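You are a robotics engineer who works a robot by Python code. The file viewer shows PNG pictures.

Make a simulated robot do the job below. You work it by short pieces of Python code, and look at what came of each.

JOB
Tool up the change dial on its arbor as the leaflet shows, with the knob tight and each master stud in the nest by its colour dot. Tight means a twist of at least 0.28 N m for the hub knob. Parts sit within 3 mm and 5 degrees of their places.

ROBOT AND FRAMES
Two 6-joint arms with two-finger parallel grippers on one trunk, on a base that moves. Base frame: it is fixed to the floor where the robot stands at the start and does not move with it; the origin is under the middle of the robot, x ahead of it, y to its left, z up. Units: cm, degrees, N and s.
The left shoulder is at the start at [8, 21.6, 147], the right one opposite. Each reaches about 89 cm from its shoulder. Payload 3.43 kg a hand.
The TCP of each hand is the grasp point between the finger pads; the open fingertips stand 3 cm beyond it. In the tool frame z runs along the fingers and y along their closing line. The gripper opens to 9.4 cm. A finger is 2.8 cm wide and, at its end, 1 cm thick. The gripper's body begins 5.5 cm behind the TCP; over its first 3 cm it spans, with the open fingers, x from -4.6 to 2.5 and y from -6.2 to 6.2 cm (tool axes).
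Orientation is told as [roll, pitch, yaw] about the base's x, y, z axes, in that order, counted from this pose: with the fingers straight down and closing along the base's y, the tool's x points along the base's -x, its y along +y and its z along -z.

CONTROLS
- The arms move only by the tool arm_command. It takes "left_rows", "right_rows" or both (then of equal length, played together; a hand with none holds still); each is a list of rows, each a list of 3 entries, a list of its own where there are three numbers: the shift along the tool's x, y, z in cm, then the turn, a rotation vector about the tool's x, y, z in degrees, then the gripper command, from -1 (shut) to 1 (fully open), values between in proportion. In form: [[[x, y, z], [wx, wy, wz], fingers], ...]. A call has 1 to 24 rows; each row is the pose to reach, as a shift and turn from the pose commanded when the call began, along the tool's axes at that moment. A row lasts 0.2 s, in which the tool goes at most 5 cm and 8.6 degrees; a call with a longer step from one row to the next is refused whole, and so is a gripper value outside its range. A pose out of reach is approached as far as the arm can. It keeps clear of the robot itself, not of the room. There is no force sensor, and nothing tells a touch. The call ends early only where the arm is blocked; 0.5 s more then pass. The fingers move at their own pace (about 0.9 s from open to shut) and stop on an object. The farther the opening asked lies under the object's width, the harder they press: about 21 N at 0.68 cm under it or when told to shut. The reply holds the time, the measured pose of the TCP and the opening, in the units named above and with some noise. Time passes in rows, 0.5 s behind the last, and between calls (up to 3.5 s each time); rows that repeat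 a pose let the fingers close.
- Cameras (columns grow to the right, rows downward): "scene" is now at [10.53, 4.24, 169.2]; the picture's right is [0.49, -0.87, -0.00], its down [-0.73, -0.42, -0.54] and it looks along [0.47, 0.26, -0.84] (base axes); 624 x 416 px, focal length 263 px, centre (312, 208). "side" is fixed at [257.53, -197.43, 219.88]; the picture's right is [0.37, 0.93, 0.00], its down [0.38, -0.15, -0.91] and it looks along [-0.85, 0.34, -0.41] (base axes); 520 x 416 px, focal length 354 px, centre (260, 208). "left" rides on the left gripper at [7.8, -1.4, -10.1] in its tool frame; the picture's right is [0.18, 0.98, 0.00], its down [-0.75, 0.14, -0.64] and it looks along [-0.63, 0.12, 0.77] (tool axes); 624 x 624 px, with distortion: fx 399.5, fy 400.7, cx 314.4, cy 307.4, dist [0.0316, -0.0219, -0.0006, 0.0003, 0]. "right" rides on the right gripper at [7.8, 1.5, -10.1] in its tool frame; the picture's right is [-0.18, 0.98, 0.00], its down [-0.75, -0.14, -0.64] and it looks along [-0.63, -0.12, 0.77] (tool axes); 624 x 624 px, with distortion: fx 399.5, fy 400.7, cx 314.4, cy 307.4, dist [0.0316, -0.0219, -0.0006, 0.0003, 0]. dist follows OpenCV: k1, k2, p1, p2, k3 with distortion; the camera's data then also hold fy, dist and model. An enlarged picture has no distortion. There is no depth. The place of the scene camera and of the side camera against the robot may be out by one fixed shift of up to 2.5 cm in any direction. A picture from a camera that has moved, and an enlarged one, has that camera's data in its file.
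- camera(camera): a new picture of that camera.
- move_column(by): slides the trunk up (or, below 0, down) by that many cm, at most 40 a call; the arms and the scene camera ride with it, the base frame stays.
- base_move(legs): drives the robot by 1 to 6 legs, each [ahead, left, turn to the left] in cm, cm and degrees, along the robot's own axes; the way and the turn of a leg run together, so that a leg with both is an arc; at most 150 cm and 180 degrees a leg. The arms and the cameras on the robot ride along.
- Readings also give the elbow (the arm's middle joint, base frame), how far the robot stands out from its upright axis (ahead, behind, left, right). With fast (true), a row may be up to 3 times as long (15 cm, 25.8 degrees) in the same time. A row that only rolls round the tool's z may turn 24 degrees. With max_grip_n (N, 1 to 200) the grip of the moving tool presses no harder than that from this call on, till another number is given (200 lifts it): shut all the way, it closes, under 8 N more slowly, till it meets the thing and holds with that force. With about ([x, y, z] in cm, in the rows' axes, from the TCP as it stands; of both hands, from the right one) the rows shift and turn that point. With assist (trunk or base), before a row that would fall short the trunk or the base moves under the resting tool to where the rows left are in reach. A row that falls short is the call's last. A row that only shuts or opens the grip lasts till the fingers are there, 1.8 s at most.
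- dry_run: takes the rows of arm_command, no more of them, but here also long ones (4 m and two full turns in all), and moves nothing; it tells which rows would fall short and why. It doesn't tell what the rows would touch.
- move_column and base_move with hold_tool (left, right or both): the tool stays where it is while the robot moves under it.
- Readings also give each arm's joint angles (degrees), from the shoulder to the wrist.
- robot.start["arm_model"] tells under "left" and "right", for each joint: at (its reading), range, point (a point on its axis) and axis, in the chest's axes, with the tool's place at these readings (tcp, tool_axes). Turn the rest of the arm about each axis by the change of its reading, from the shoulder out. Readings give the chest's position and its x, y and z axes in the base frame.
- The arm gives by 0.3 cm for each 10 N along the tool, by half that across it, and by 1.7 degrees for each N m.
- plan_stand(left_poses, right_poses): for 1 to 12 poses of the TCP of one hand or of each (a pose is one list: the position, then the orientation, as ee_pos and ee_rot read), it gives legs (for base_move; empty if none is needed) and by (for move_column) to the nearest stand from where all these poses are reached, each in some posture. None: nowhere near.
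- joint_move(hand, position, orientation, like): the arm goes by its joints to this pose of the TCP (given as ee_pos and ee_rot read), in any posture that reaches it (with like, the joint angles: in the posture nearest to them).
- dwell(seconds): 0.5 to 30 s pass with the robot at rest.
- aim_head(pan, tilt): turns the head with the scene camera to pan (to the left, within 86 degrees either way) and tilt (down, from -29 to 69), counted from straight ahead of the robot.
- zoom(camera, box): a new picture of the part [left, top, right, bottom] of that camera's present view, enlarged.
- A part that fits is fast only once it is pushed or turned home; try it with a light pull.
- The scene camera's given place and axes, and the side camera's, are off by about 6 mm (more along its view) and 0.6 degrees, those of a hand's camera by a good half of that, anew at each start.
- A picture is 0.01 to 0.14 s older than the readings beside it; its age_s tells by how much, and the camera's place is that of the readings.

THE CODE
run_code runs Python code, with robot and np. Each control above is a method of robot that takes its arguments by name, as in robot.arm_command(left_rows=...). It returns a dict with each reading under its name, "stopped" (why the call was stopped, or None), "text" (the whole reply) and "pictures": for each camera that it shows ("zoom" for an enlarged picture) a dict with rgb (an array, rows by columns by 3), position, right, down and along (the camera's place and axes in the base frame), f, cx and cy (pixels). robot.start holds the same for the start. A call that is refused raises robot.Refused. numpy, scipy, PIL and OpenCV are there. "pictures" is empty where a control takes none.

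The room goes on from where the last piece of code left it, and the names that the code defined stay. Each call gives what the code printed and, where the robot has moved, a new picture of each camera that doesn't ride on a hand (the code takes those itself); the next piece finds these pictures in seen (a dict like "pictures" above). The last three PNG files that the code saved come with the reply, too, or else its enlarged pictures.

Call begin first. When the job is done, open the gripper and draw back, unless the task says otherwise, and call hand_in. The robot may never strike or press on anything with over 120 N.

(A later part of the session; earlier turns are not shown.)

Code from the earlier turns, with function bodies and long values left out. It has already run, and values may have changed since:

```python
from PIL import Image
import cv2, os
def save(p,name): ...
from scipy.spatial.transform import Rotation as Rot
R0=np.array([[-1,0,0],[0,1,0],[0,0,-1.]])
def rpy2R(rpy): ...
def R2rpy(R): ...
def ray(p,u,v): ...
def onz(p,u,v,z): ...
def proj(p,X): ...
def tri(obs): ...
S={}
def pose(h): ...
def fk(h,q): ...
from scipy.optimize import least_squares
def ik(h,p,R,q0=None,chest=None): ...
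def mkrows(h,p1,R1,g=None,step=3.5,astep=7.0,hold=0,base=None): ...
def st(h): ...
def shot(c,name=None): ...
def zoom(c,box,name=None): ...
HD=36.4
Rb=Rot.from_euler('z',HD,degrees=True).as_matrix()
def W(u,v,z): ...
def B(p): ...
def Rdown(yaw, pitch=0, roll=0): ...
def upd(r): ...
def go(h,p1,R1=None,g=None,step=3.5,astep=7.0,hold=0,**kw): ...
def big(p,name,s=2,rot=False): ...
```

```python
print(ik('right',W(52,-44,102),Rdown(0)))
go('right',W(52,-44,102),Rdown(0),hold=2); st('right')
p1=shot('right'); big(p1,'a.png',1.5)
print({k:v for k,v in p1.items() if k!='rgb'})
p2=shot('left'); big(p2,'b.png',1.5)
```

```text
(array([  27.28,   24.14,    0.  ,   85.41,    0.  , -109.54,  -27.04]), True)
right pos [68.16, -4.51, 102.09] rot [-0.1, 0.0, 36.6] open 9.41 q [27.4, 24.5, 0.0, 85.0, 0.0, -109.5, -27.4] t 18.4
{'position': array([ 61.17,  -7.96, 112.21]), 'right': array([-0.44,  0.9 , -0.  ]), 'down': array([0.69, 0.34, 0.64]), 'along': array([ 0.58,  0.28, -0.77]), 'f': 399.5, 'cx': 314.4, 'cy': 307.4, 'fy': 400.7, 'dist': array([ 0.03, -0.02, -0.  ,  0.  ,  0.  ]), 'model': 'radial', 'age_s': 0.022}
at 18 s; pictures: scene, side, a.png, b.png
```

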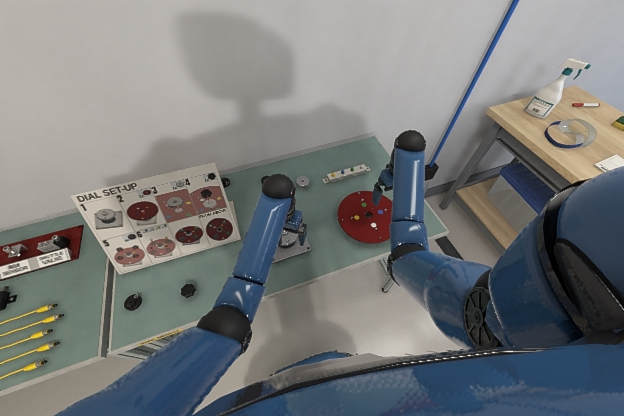

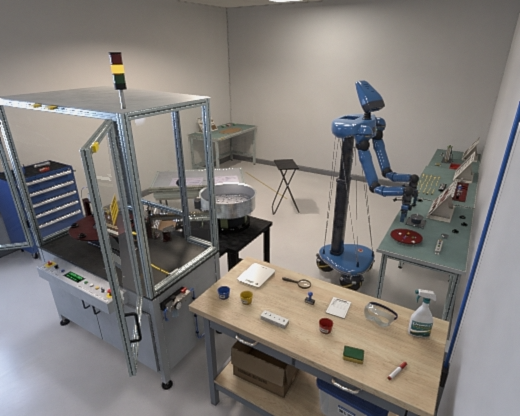

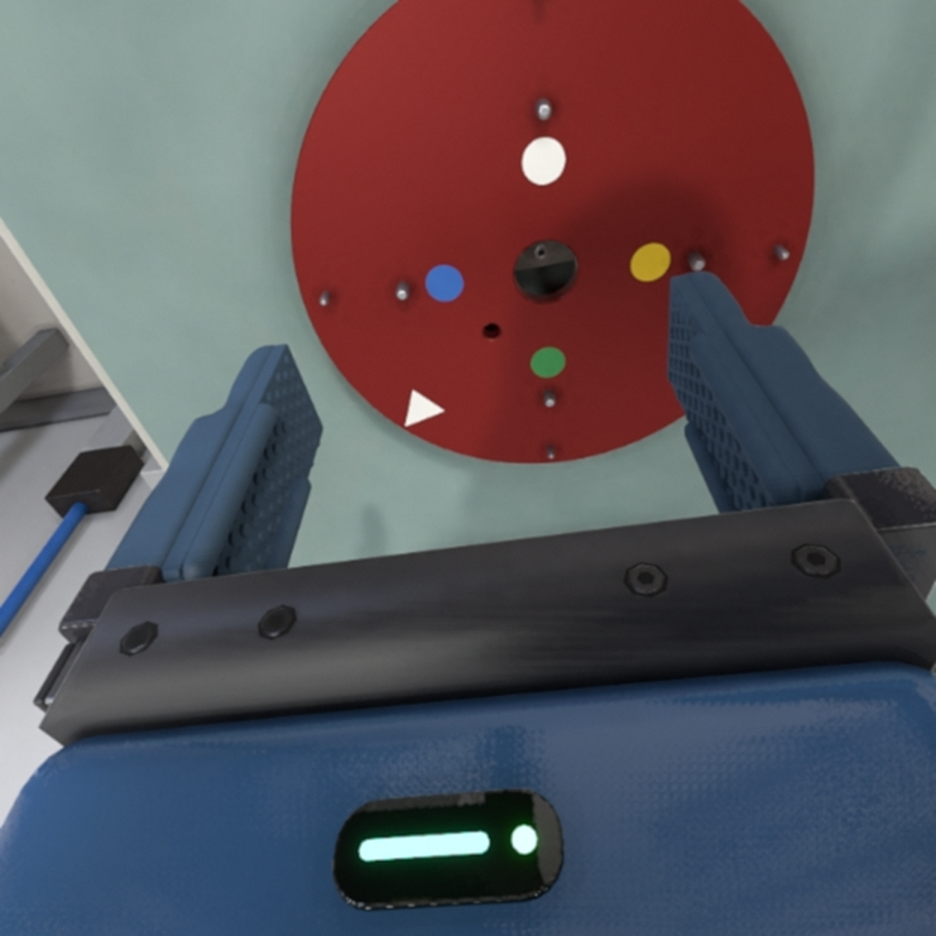

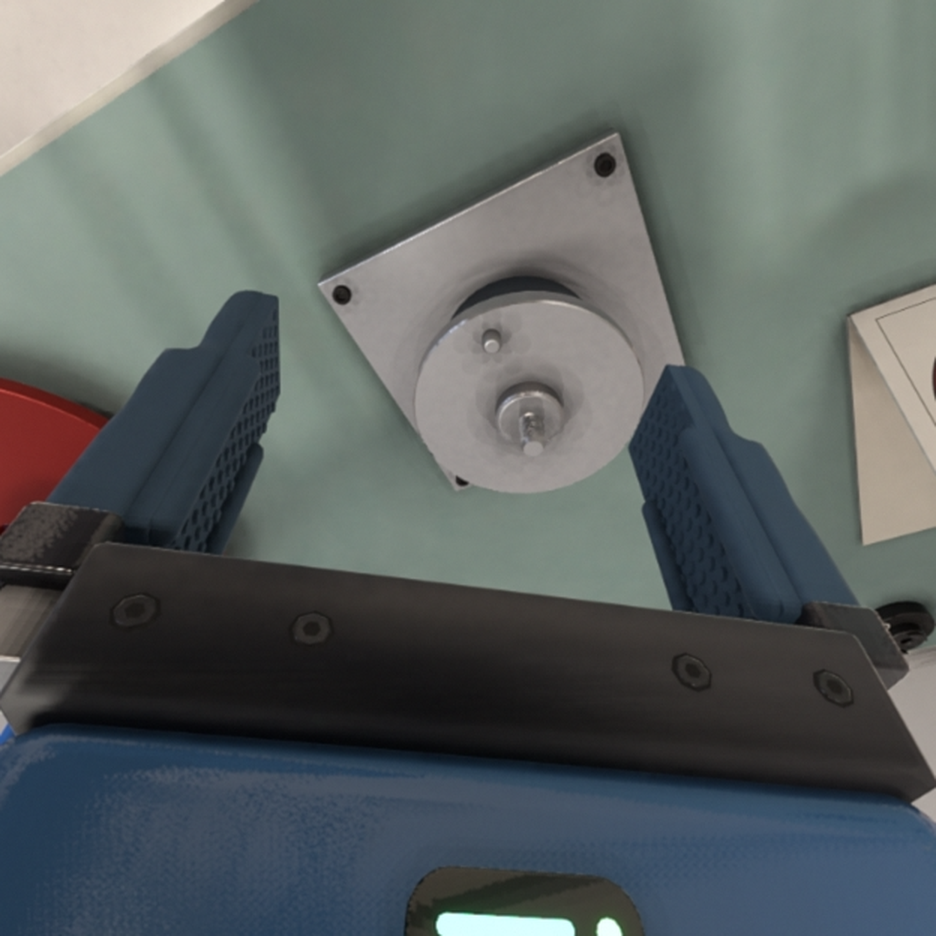

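```python
def camR(p): return np.stack([p['right'],p['down'],p['along']],1).astype(float)
def snap(h):
    p=shot(h); p['tcp']=pose(h); p['h']=h; p['open']=S[h+'_opening']; return p
def dots(p,show=False):
    rgb=p['rgb'].astype(np.float32); hsv=cv2.cvtColor(p['rgb'],cv2.COLOR_RGB2HSV).astype(int)
    H,Sa,V=hsv[...,0],hsv[...,1],hsv[...,2]
    red=((H<8)|(H>172))&(Sa>120)&(V>35)
    n,lab,stt,cen=cv2.connectedComponentsWithStats((~red).astype(np.uint8),connectivity=4)
    out={}
    for i in range(1,n):
        a=stt[i,4]
        if a<80 or a>60000: continue
        x,y,w,hh=stt[i,:4]
        if x==0 or y==0 or x+w>=rgb.shape[1] or y+hh>=rgb.shape[0]: continue
        m=(lab==i); er=cv2.erode(m.astype(np.uint8),np.ones((5,5)))>0
        if er.sum()<20: continue
        c=np.median(rgb[er],0)
        if rgb[er].std(0).max()>14: continue
        if c.min()>130 and c.max()-c.min()<45: k='white'
        elif c[0]>c[2]*2 and c[1]>c[2]*1.8 and c[0]>100: k='yellow'
        elif c[2]>c[0]*1.7 and c[2]>90: k='blue'
        elif c[1]>c[0]*1.4 and c[1]>c[2]*1.3: k='green'
        else: continue
        cnt=max(cv2.findContours(m.astype(np.uint8),cv2.RETR_EXTERNAL,cv2.CHAIN_APPROX_NONE)[0],key=len)
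        e=cv2.fitEllipse(cnt); fill=cv2.contourArea(cnt)/(np.pi*e[1][0]*e[1][1]/4)
        (_,_),rr=cv2.minEnclosingCircle(cnt)
        ta,_=cv2.minEnclosingTriangle(cnt.astype(np.float32))
        if cv2.contourArea(cnt)/ta>0.8:
            if k=='white': k='tri'
            else: continue
        # soft centroid
        dl=cv2.dilate(m.astype(np.uint8),np.ones((3,3)))>0
        ring=(cv2.dilate(m.astype(np.uint8),np.ones((7,7)))>0)&~dl
        bg=np.median(rgb[ring],0); d=c-bg
        wgt=np.clip(((rgb-bg)@d)/(d@d),0,1)*dl
        yy,xx=np.nonzero(dl); ww=wgt[yy,xx]
        if k in out and out[k][2]>ww.sum(): continue
        out[k]=(float((xx*ww).sum()/ww.sum()),float((yy*ww).sum()/ww.sum()),float(ww.sum()))
    return out
p1=snap('right'); print(dots(p1))
def RB(yaw,pitch=0,roll=0):
    # yaw about vertical (bench-relative); pitch>0: fingers point outward (away from camera side); roll about heading
    return Rot.from_euler('z',yaw+HD,degrees=True).as_matrix()@Rot.from_euler('y',-pitch,degrees=True).as_matrix()@Rot.from_euler('x',roll,degrees=True).as_matrix()@R0
c0=onz(p1,364,180,83); print(B(c0))
viewsR=[p1]
for yaw,pitch,roll,d in [(45,0,0,19),(90,0,0,18),(-45,0,0,18),(-90,0,0,18),(-135,0,0,16),(0,25,0,16),(0,15,25,16),(0,15,-25,16),(0,0,0,12)]:
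    R=RB(yaw,pitch,roll); p=c0-R@np.array([-1.0,0,d])
    print(yaw,pitch,roll,B(p),ik('right',p,R))
```

```text
{'white': (361.9778453527468, 106.85573770014395, 718.4195556640625), 'yellow': (433.0725858808158, 174.42754375128314, 520.8839111328125), 'blue': (295.81889146761733, 188.35242499962, 484.2735595703125), 'green': (364.81383343015193, 241.12069705240384, 364.70416259765625), 'tri': (280.17954200574997, 272.25383742723744, 317.48260498046875)}
[ 56.99 -41.23  83.  ]
45 0 0 [ 56.28 -41.93 102.  ] (array([  23.15,   29.08,    0.  ,   77.41,    0.01, -106.47,  -67.91]), True)
90 0 0 [ 56.99 -42.23 101.  ] (array([  23.14,   30.14,    0.  ,   73.82,    0.01, -103.95, -112.9 ]), True)
-45 0 0 [ 56.28 -40.52 101.  ] (array([  21.72,   27.88,    0.  ,   77.57,    0.01, -105.43,   23.52]), True)
-90 0 0 [ 56.99 -40.23 101.  ] (array([  21.14,   28.83,    0.  ,   76.01,    0.01, -104.82,   69.1 ]), True)
-135 0 0 [ 57.69 -40.52  99.  ] (array([  21.16,   29.82,    0.  ,   70.77,    0.01, -100.56,  114.08]), True)
0 25 0 [ 49.32 -41.23  97.08] (array([ 31.36,   4.35,   0.  , 100.58,  12.72, -83.32, -30.19]), True)
0 15 25 [ 52.27 -47.99  96.75] (array([ 41.94,  29.16,   0.  ,  63.24,  28.47, -98.18, -42.36]), True)
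0 15 -25 [ 52.27 -34.46  96.75] (array([  6.4 ,   6.58,   0.  ,  96.1 , -23.34, -85.42,  -4.51]), True)
0 0 0 [ 55.99 -41.23  95.  ] (array([ 22.56,  27.18,   0.  ,  67.92,   0.01, -95.08, -22.32]), True)
at 18 s; pictures: none, as the robot has not moved
```

```python
for yaw,pitch,roll,d in [(45,0,0,19),(90,0,0,18),(0,15,25,16),(0,25,0,16),(0,15,-25,16),(-45,0,0,18),(-90,0,0,18),(-135,0,0,16),(-60,0,0,13),(0,0,0,12)]:
    R=RB(yaw,pitch,roll); p=c0-R@np.array([-1.0,0,d])
    go('right',p,R,hold=3)
    q=snap('right'); viewsR.append(q); print(yaw,pitch,roll,{k:np.round(v[:2],1).tolist() for k,v in dots(q).items()})
def mosaic(ps,name,cols=4,s=.5):
    ims=[Image.fromarray(p['rgb'] if isinstance(p,dict) else p) for p in ps]
    w=int(ims[0].width*s);h=int(ims[0].height*s)
    M=Image.new('RGB',(w*cols,h*((len(ims)+cols-1)//cols)))
    for i,im in enumerate(ims): M.paste(im.resize((w,h),Image.LANCZOS),((i%cols)*w,(i//cols)*h))
    M.save(name)
mosaic(viewsR,'a.png')
```

```text
45 0 0 {'white': [372.0, 64.6], 'blue': [257.9, 79.2], 'tri': [170.7, 149.4], 'yellow': [373.2, 177.5], 'green': [277.1, 187.8]}
90 0 0 {'blue': [320.5, 54.2], 'white': [404.2, 134.8], 'green': [253.3, 151.5], 'yellow': [333.3, 213.1]}
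0 15 25 {'white': [334.8, 66.9], 'yellow': [398.8, 136.1], 'blue': [256.4, 177.7], 'green': [329.1, 219.7], 'tri': [237.9, 276.1]}
0 25 0 {'white': [310.7, 95.6], 'yellow': [397.5, 157.0], 'blue': [240.5, 176.5], 'green': [323.4, 216.6]}
0 15 -25 {'white': [278.0, 81.9], 'blue': [234.8, 157.7], 'yellow': [376.8, 166.1], 'green': [317.3, 219.2]}
-45 0 0 {'yellow': [358.1, 84.9], 'white': [244.4, 98.2], 'green': [361.0, 195.1], 'blue': [265.2, 204.4]}
-90 0 0 {'yellow': [300.8, 67.1], 'green': [385.6, 145.5], 'white': [237.1, 161.8], 'blue': [318.0, 221.4], 'tri': [415.3, 239.1]}
-135 0 0 {'green': [373.3, 104.7], 'yellow': [252.8, 119.1], 'tri': [484.6, 152.9], 'blue': [374.3, 216.1], 'white': [273.6, 226.3]}
-60 0 0 {'yellow': [348.3, 92.7], 'white': [223.2, 145.5], 'green': [384.4, 215.8], 'blue': [277.7, 251.5]}
0 0 0 {'white': [297.7, 73.1], 'yellow': [403.1, 168.4], 'blue': [220.0, 188.2], 'green': [319.0, 256.6]}
at 41 s; pictures: scene, side, a.png
```

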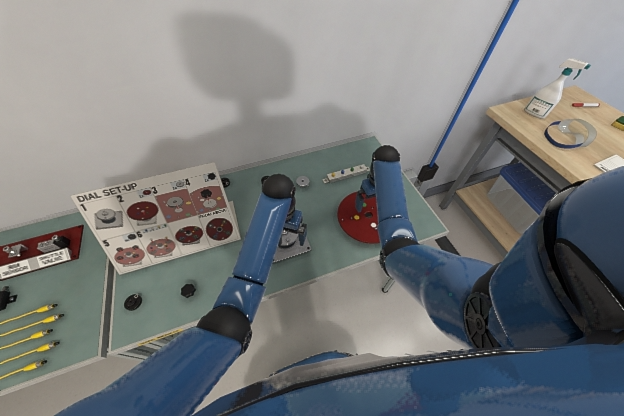

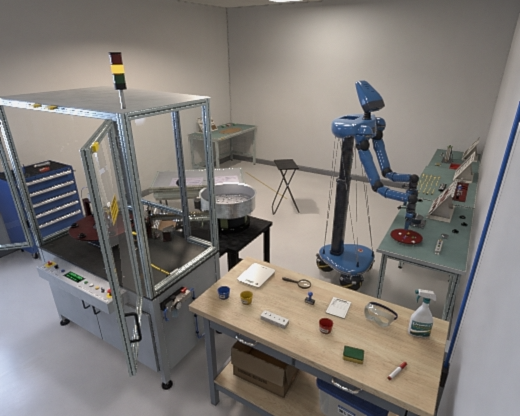

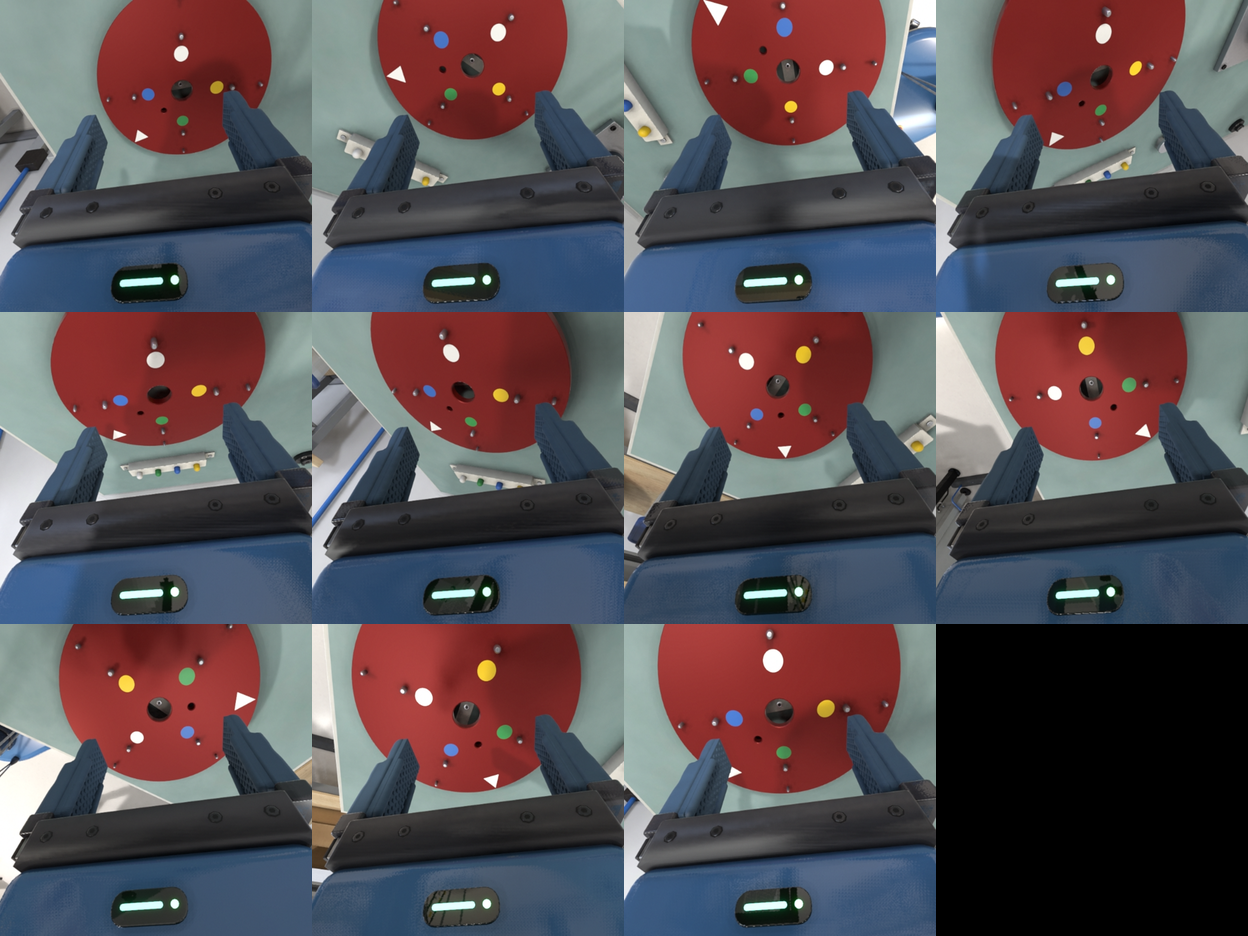

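```python
CAL={'left':np.zeros(6),'right':np.zeros(6)}
def corr(p,c=None):
    if c is None: c=CAL[p['h']]
    raw=p.get('raw',p)
    q=dict(p); q['raw']=raw
    Rc=camR(raw); U,_,Vt=np.linalg.svd(Rc); Rc=U@Vt
    q['position']=np.array(raw['position'])+Rc@c[:3]
    Rn=Rc@Rot.from_rotvec(np.radians(c[3:])).as_matrix()
    q['right'],q['down'],q['along']=Rn.T
    return q
def calib(views,obs,X0,c0=np.zeros(6)):
    keys=list(X0)
    def f(x):
        res=[]
        for v,o in zip(views,obs):
            q=corr(v,x[:6])
            for i,k in enumerate(keys):
                if k in o: res+=list(proj(q,x[6+3*i:9+3*i])[0]-np.array(o[k][:2]))
        return np.r_[res,x[:3]/0.4*.5,x[3:6]/0.4*.5]
    s=least_squares(f,np.r_[c0,np.concatenate([X0[k] for k in keys])])
    cov=np.linalg.inv(s.jac.T@s.jac)*np.mean(s.fun[:-6]**2)
    print('rms',np.sqrt(np.mean(s.fun[:-6]**2)),'cal',s.x[:6],'sd',np.sqrt(np.diag(cov))[:9])
    return s.x[:6],{k:s.x[6+3*i:9+3*i] for i,k in enumerate(keys)},s
obsR=[dots(v) for v in viewsR]
X0={k:onz(p1,*obsR[0][k][:2],83) for k in ['white','yellow','blue','green','tri']}
c,X,s=calib(viewsR,obsR,X0); CAL['right']=c
for k in X: print(k,B(X[k]))
print(np.round(s.fun,1))
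```

```text
rms 0.6409237896508266 cal [-0.39  0.44 -0.46  0.15  0.38  0.06] sd [0.06 0.07 0.13 0.13 0.16 0.18 0.03 0.02 0.03]
white [ 51.56 -41.15  84.98]
yellow [ 56.79 -36.64  85.01]
blue [ 56.07 -46.41  84.97]
green [ 61.3  -41.9   84.99]
tri [ 63.02 -49.22  84.99]
[-0.1  0.  -0.1 -0.1 -0.1 -0.  -0.2 -0.  -0.1  0.   0.7 -0.6  0.9 -0.2  0.6 -0.7  0.6 -0.1  0.5 -0.6 -0.3  0.6 -0.   1.  -0.2  0.5 -0.2  0.8 -0.1  0.6 -0.
  0.6 -0.2  0.5 -0.2  0.7 -0.1  0.8  1.2 -1.7  0.4 -1.2  0.9 -1.2  0.4 -0.9 -0.3  0.9 -0.1  0.9 -0.4  1.1 -0.6  1.  -1.6  0.1 -1.8 -0.1 -1.3  0.1 -1.5 -0.3
  0.9 -0.5  1.  -0.9  1.  -0.2  1.  -0.6  0.5 -0.3  0.2  0.4 -0.   0.1  0.4 -0.   0.3 -0.1 -0.3 -0.   0.5  0.   0.3  0.2  0.2 -0.2 -0.3 -0.4 -0.6  0.3 -0.9
  0.2 -0.3 -0.1 -0.6 -0.3 -0.5  0.5 -0.6  0.2  0.5  0.1]
at 41 s; pictures: none, as the robot has not moved
```

```python
DC=np.mean([X[k] for k in ['white','yellow','blue','green']],0); Xd=X; print(B(DC))
def pc(h,name=None,s=1.5,rot=True):
    p=corr(snap(h))
    if name: big(p,name,s,rot)
    return p
def zc(h,box,name=None,s=1.5,rot=False):
    p=zoom(h,box); p['h']=h; p['tcp']=pose(h); p=corr(p)
    if name: big(p,name,s,rot)
    return p
# table edge from view
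q=corr(viewsR[8])
for z in (81,82): print([B(onz(q,*uv,z)) for uv in [(0,268),(150,326)]])
for u,z,pt in [(40,96,45),(33,90,60),(32,86,60)]:
    print(ik('right',W(u,-44,z),RB(0,pt)))
go('right',W(38,-44,96),RB(0,45),hold=2); st('right')
pa=pc('right','a.png')
```

```text
[ 56.43 -41.53  84.99]
[array([ 33.12, -24.92,  81.  ]), array([ 33.67, -37.66,  81.  ])]
[array([ 34.2 , -25.29,  82.  ]), array([ 34.73, -37.59,  82.  ])]
(array([ 52.34, -11.37,   0.  , 107.73,  36.62, -69.31, -56.96]), True)
(array([ 72.41, -16.1 ,   0.  ,  92.98,  62.63, -68.18, -92.94]), True)
(array([  74.76,  -13.94,    0.  ,   83.42,   65.11,  -66.94, -101.19]), True)
right pos [56.86, -12.91, 95.88] rot [0.2, -44.7, 36.4] open 9.41 q [55.8, -12.9, 0.0, 109.1, 37.9, -71.4, -60.0] t 43.3
at 43 s; pictures: scene, side, a.png
```

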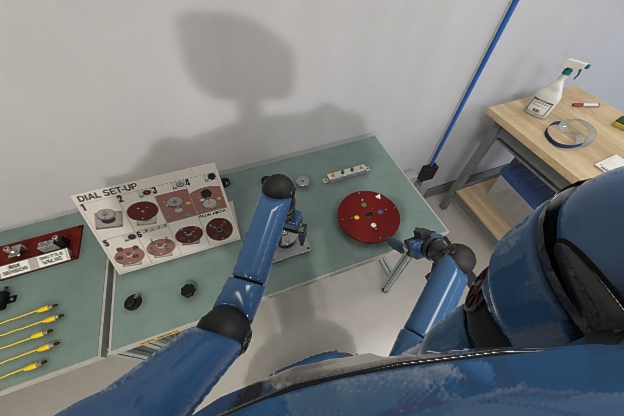

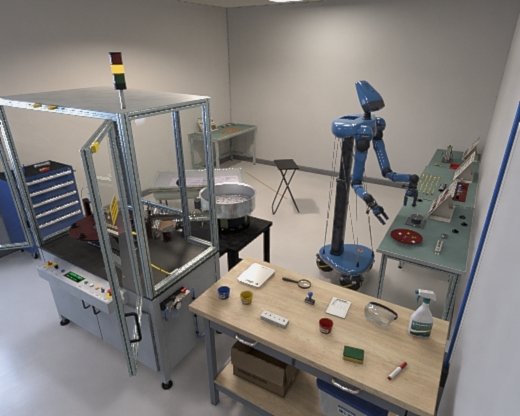

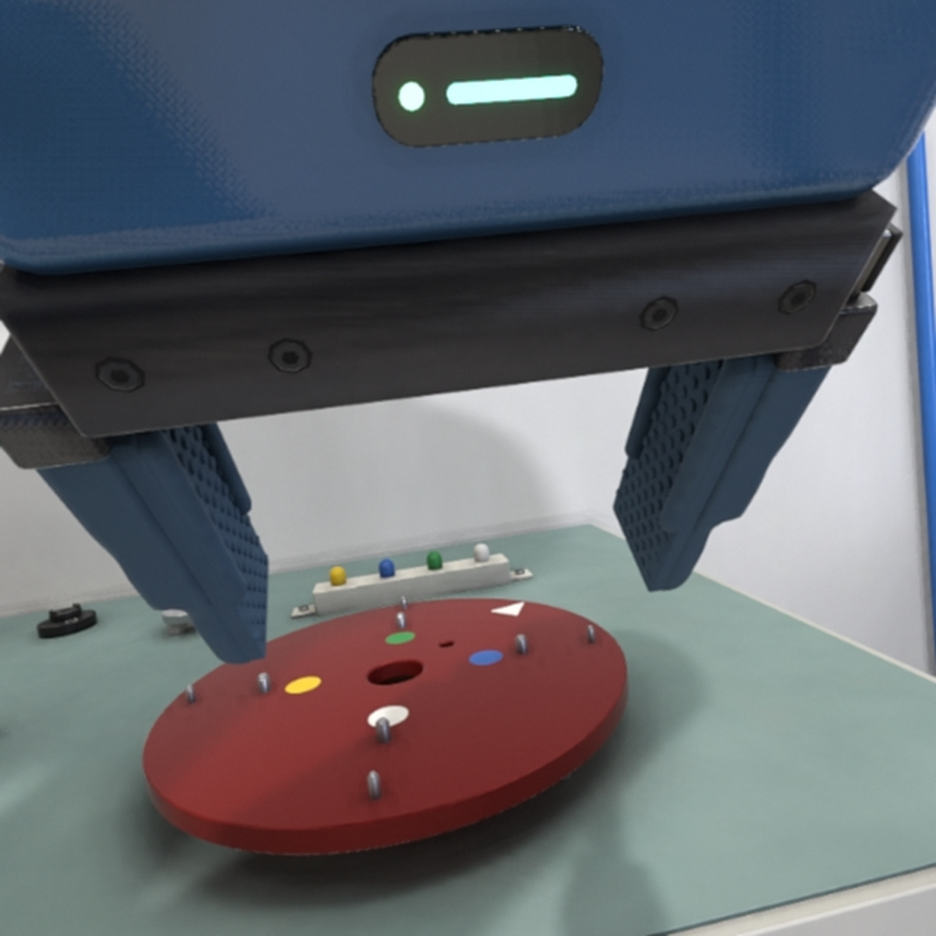

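```python
def unrot(x,y,s=1.5,n=624): return (n-1)-((x+.5)/s-.5),(n-1)-((y+.5)/s-.5)
for z in (81,81.5,82,82.5): print(z,B(onz(pa,*unrot(660,935),z)),B(onz(pa,*unrot(935,868),z)),B(onz(q,0,268,z)),B(onz(q,150,326,z)))
print(ik('right',W(29,-48,86),RB(15,52)))
r=robot.dry_run(right_rows=mkrows('right',W(29,-48,86),RB(15,52))); print(r['text'])
```

```text
81 [ 42.04 -49.16  81.  ] [ 42.07 -58.88  81.  ] [ 33.12 -24.92  81.  ] [ 33.67 -37.66  81.  ]
81.5 [ 41.54 -48.98  81.5 ] [ 41.57 -58.42  81.5 ] [ 33.66 -25.1   81.5 ] [ 34.2  -37.63  81.5 ]
82 [ 41.05 -48.8   82.  ] [ 41.07 -57.96  82.  ] [ 34.2  -25.29  82.  ] [ 34.73 -37.59  82.  ]
82.5 [ 40.55 -48.62  82.5 ] [ 40.58 -57.49  82.5 ] [ 34.74 -25.47  82.5 ] [ 35.26 -37.56  82.5 ]
(array([  80.33,   -3.63,    0.  ,   78.47,   52.04,  -84.63, -105.07]), True)
right hand would fall short: row 1 (row 1: the arm would meet the robot's body; short by 3.2 cm and 4.0 degrees; another posture of the arm reaches the last pose; with assist the robot looks for a place from which the rows are in reach)
at 43 s; pictures: scene, side
```

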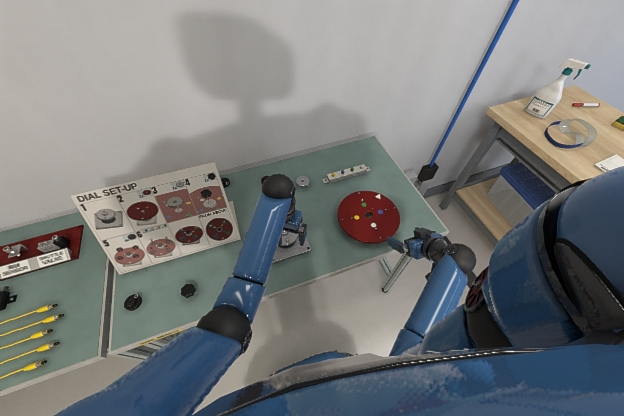

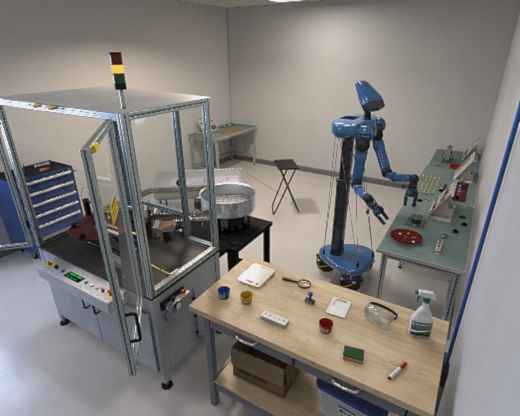

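```python
big(viewsR[8],'a.png',1); big(viewsR[7],'b.png',1); big(viewsR[2],'c.png',1)
```

```text
at 43 s; pictures: a.png, b.png, c.png
```

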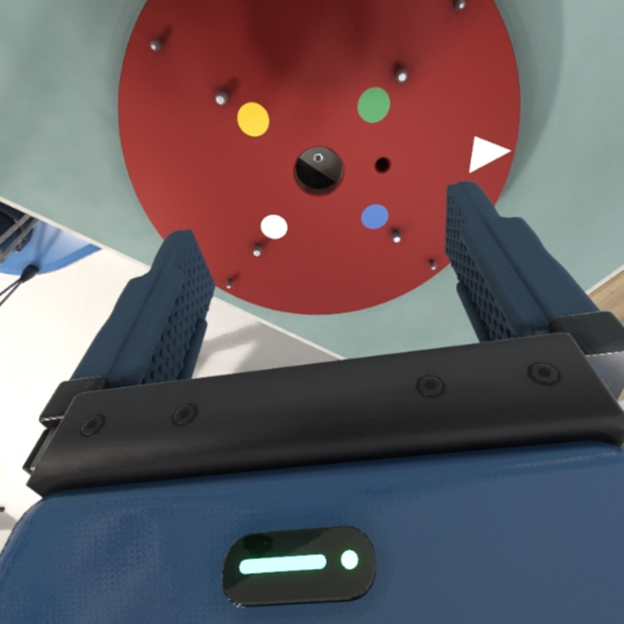

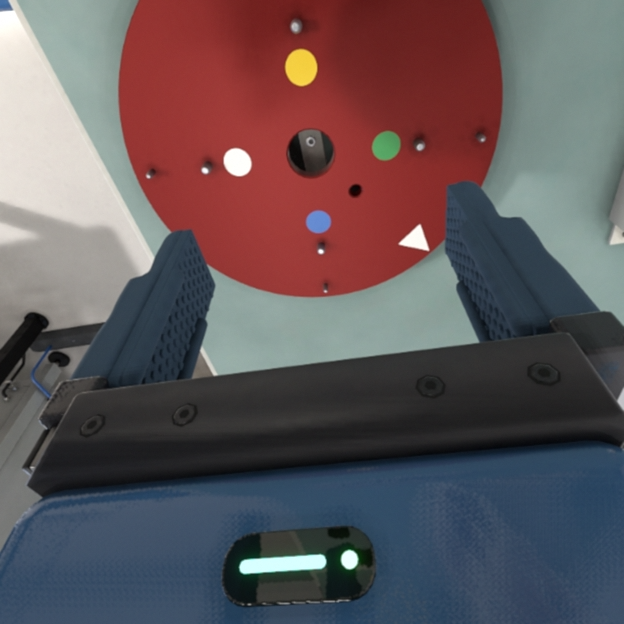

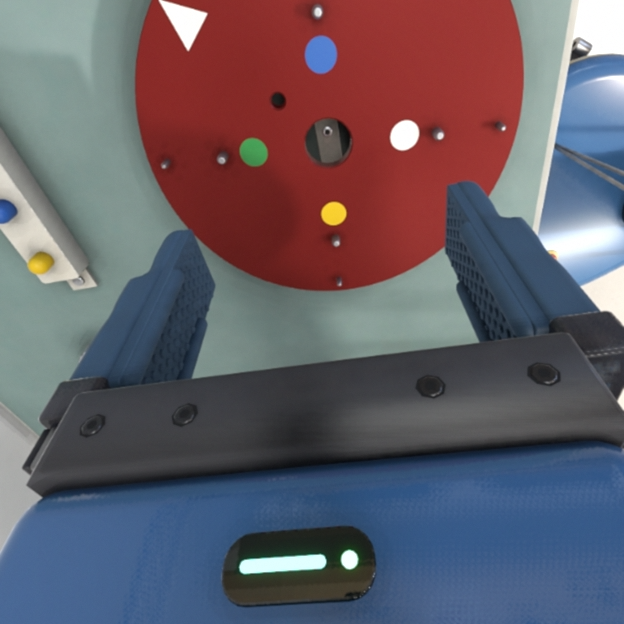

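```python
V=[corr(v) for v in viewsR]
for z in (81,81.5,82,82.5): print(z,B(onz(pa,*unrot(660,935),z)),B(onz(V[8],0,196,z)),B(onz(V[8],340,357,z)),B(onz(V[2],573,0,z)),B(onz(V[2],534,230,z)))
print('screw under hole',[B(x) if i==0 else x for i,x in enumerate(tri([(V[8],318,157),(V[7],311,141),(V[2],327,130)]))])
def ortho(p,cen,half,z=None,n=700,yaw=0):
    # top-down rectified view in bench axes: up=+u, left=+v
    cb=B(cen); z=cb[2] if z is None else z
    g=(np.arange(n)-(n-1)/2)*(2*half/n)
    a,b=np.meshgrid(-g,-g,indexing='ij')
    c_,s_=np.cos(np.radians(yaw)),np.sin(np.radians(yaw))
    P=np.stack([cb[0]+c_*a-s_*b,cb[1]+s_*a+c_*b,np.full_like(a,z)],-1).reshape(-1,3)@Rb.T
    Xc=(P-np.array(p['position']))@camR(p)
    x=Xc[:,0]/Xc[:,2];y=Xc[:,1]/Xc[:,2]
    if p.get('dist') is not None:
        k1,k2,t1,t2,k3=p['dist']; r2=x*x+y*y; f_=1+k1*r2+k2*r2*r2
        x,y=x*f_+2*t1*x*y+t2*(r2+2*x*x),y*f_+t1*(r2+2*y*y)+2*t2*x*y
    mx=(x*p['f']+p['cx']).reshape(n,n).astype(np.float32); my=(y*p.get('fy',p['f'])+p['cy']).reshape(n,n).astype(np.float32)
    return cv2.remap(p['rgb'],mx,my,cv2.INTER_CUBIC)
def grid(im,half,stepcm=1,col=(0,255,255)):
    im=im.copy(); n=im.shape[0]; ov=im.copy()
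    for k in np.arange(-int(half/stepcm),int(half/stepcm)+1):
        x=int(round((n-1)/2+k*stepcm*n/(2*half)))
        c=(255,255,0) if k==0 else col
        cv2.line(ov,(x,0),(x,n),c,1); cv2.line(ov,(0,x),(n,x),c,1)
    return cv2.addWeighted(ov,.35,im,.65,0)
Image.fromarray(grid(ortho(V[2],DC,15,n=900),15)).save('a.png')
Image.fromarray(grid(ortho(V[7],DC,15,n=900),15)).save('b.png')
big(zc('right',[200,20,540,240]),'c.png',2,True)
```

```text
81 [ 42.04 -49.16  81.  ] [ 40.23 -23.91  81.  ] [ 40.38 -55.54  81.  ] [ 40.45 -45.88  81.  ] [ 40.21 -29.94  81.  ]
81.5 [ 41.54 -48.98  81.5 ] [ 40.65 -24.11  81.5 ] [ 40.79 -55.19  81.5 ] [ 40.7  -45.95  81.5 ] [ 40.47 -30.27  81.5 ]
82 [ 41.05 -48.8   82.  ] [ 41.06 -24.31  82.  ] [ 41.2  -54.85  82.  ] [ 40.95 -46.02  82.  ] [ 40.72 -30.6   82.  ]
82.5 [ 40.55 -48.62  82.5 ] [ 41.48 -24.52  82.5 ] [ 41.62 -54.5   82.5 ] [ 41.21 -46.08  82.5 ] [ 40.98 -30.92  82.5 ]
screw under hole [array([ 56.38, -41.59,  82.21]), [0.02, 0.02, 0.01]]
at 43 s; pictures: a.png, b.png, c.png
```

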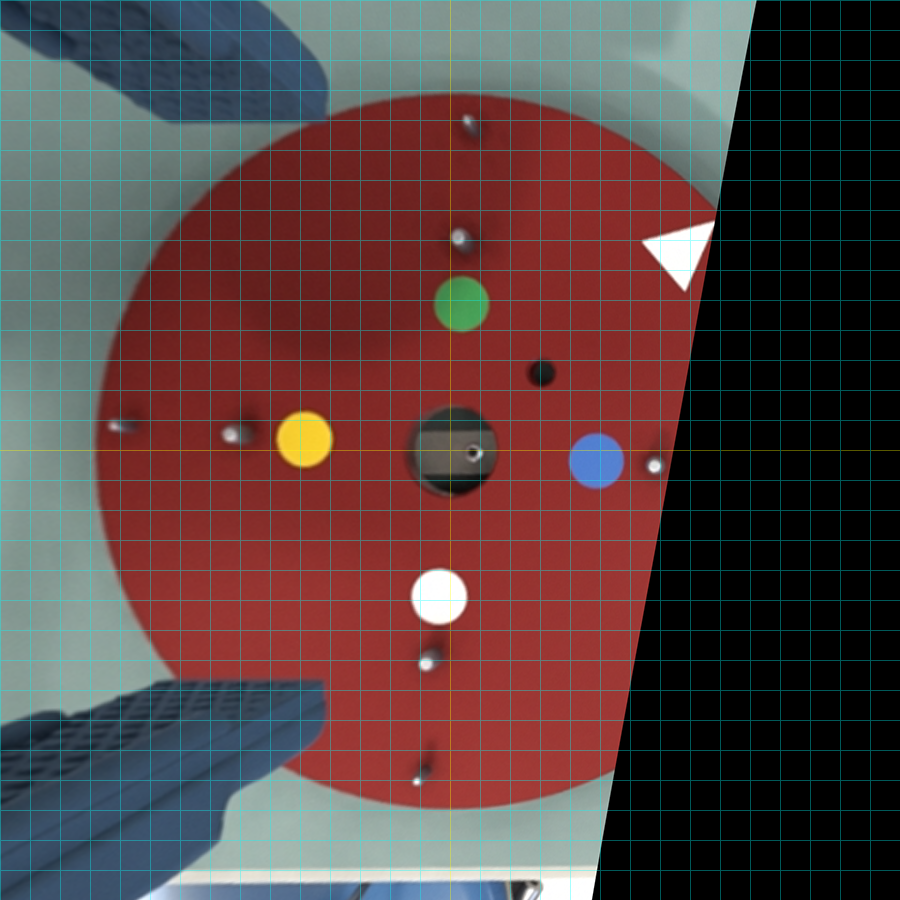

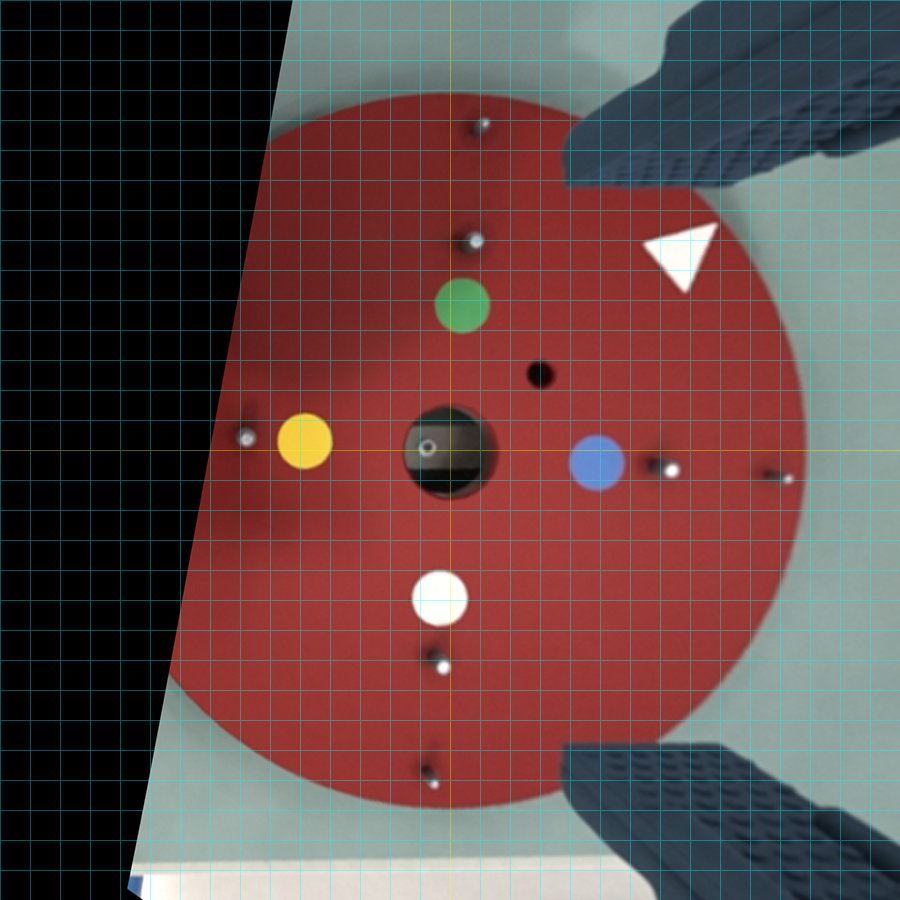

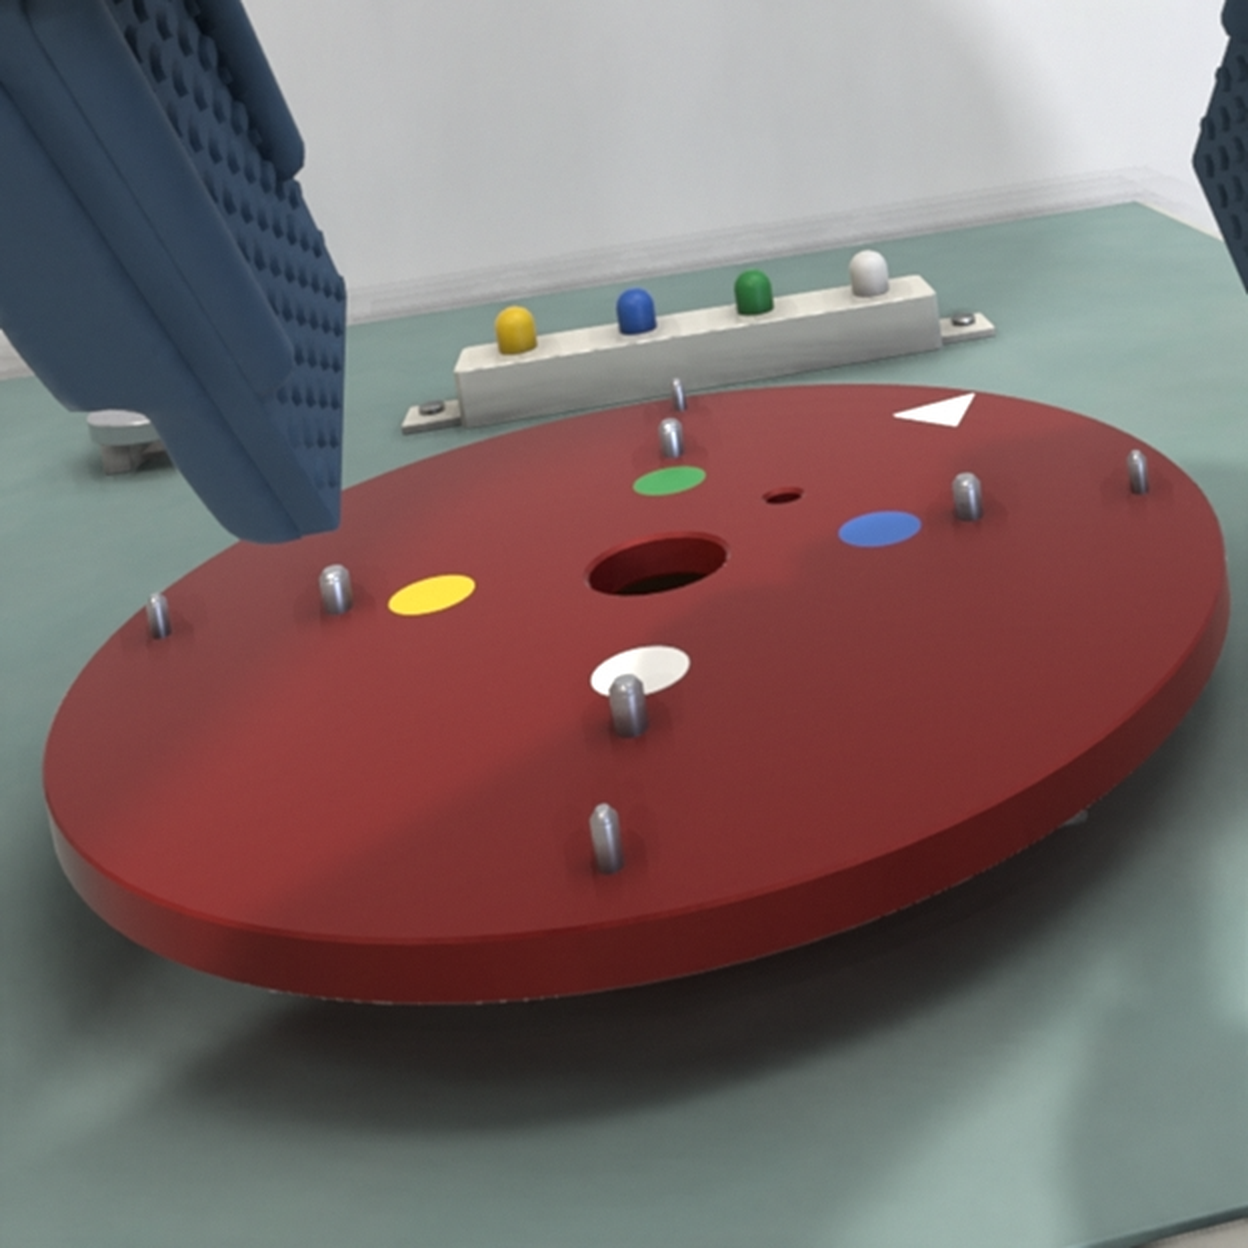

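```python
go('right',W(44,-44,100),RB(0,30)); go('right',W(50,-44,102),RB(0,0),hold=1); st('right')
upd(robot.aim_head(pan=0,tilt=69))
big(shot('scene'),'a.png',2)
big(zoom('side',[300,200,480,344]),'b.png',2)
print(S['stands out'])
```

```text
right pos [66.42, -5.51, 101.88] rot [0.2, -0.1, 36.5] open 9.41 q [28.2, 21.4, 0.0, 89.4, 0.2, -110.8, -28.0] t 46.2
[55.5, 40.0, 36.2, 50.3]
at 47 s; pictures: scene, side, a.png, b.png
```

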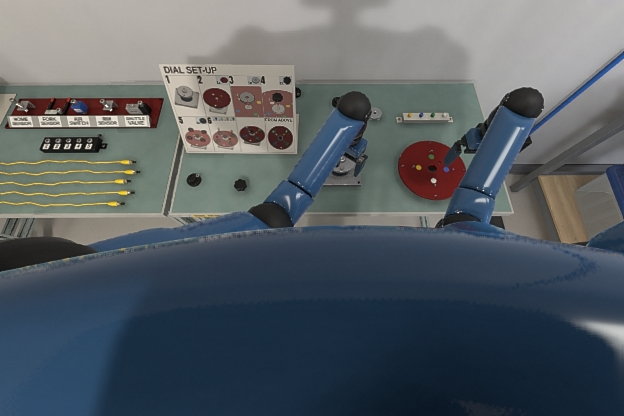

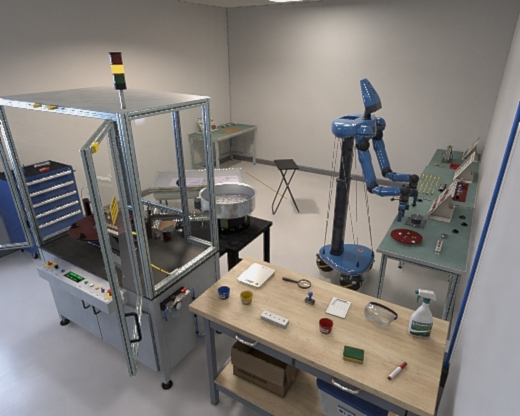

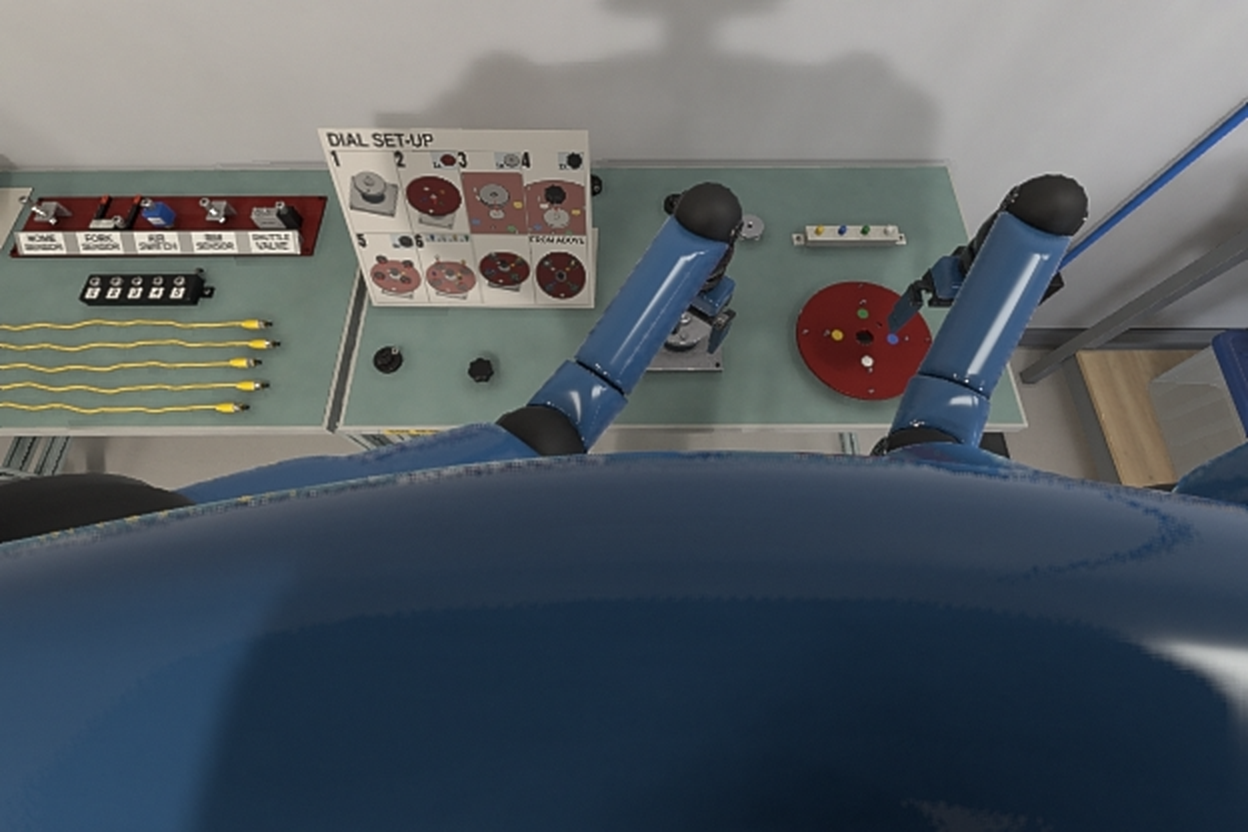

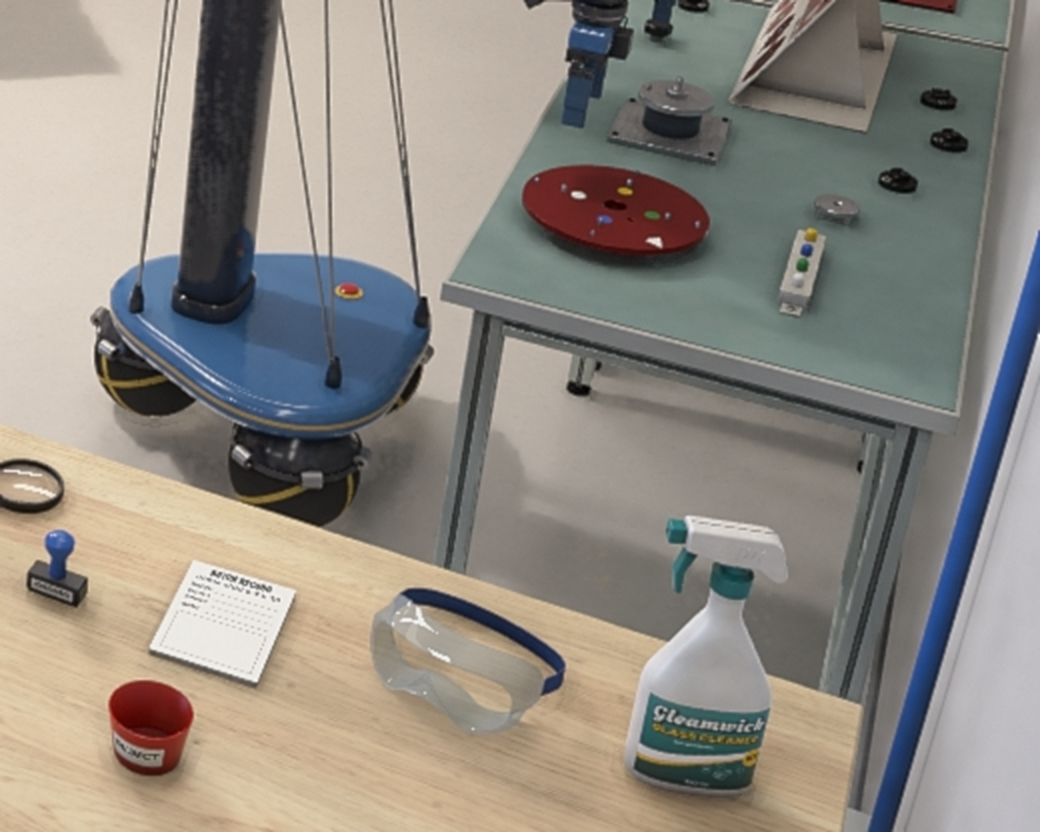

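```python
r=upd(robot.base_move(legs=[[0,-23,0],[8,0,0]])); print(r['text'])
upd(robot.aim_head(pan=0,tilt=62))
print(B(pose('left')[0]),B(pose('right')[0]),B(S['chest position']))
pl=pc('left','a.png'); print(dots(pl))
```

```text
time: 50.9
left_ee_pos: [64.83, 10.42, 100.54]
left_ee_rot: [0.1, 0.2, 0.5]
left_opening: 9.4
left_joint angles: [-35.1, 27.4, 0.0, 77.8, -0.1, -105.3, -1.1]
left_elbow: [33.17, 9.59, 116.37]
right_ee_pos: [86.3, -18.51, 101.94]
right_ee_rot: [0.1, 0.1, 36.5]
right_opening: 9.41
right_joint angles: [28.2, 21.5, 0.0, 89.2, 0.2, -110.8, -28.0]
right_elbow: [55.6, -23.14, 114.49]
trunk travel left (down, up): [-80.1, 3.9]
robot x, y, heading: [20.11, -13.23, 36.8]
stands out: [55.6, 38.6, 36.2, 50.3]
chest position: [19.96, -12.93, 146.93]
chest axes: [[0.8028, 0.5963, -0.0014], [-0.5963, 0.8028, -0.0004], [0.0009, 0.0011, 1.0]]
head pan, tilt: [0.1, 68.7]
[ 58.34 -30.3  100.69] [ 58.28 -66.31 101.92] [  8.11 -22.24 146.93]
{'white': (97.83950043959457, 116.59005631621783, 793.234375), 'yellow': (211.63684927925777, 164.56287653860252, 626.3373413085938), 'blue': (88.31888488516041, 213.85166194158865, 496.18121337890625)}
at 52 s; pictures: scene, side, a.png
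```

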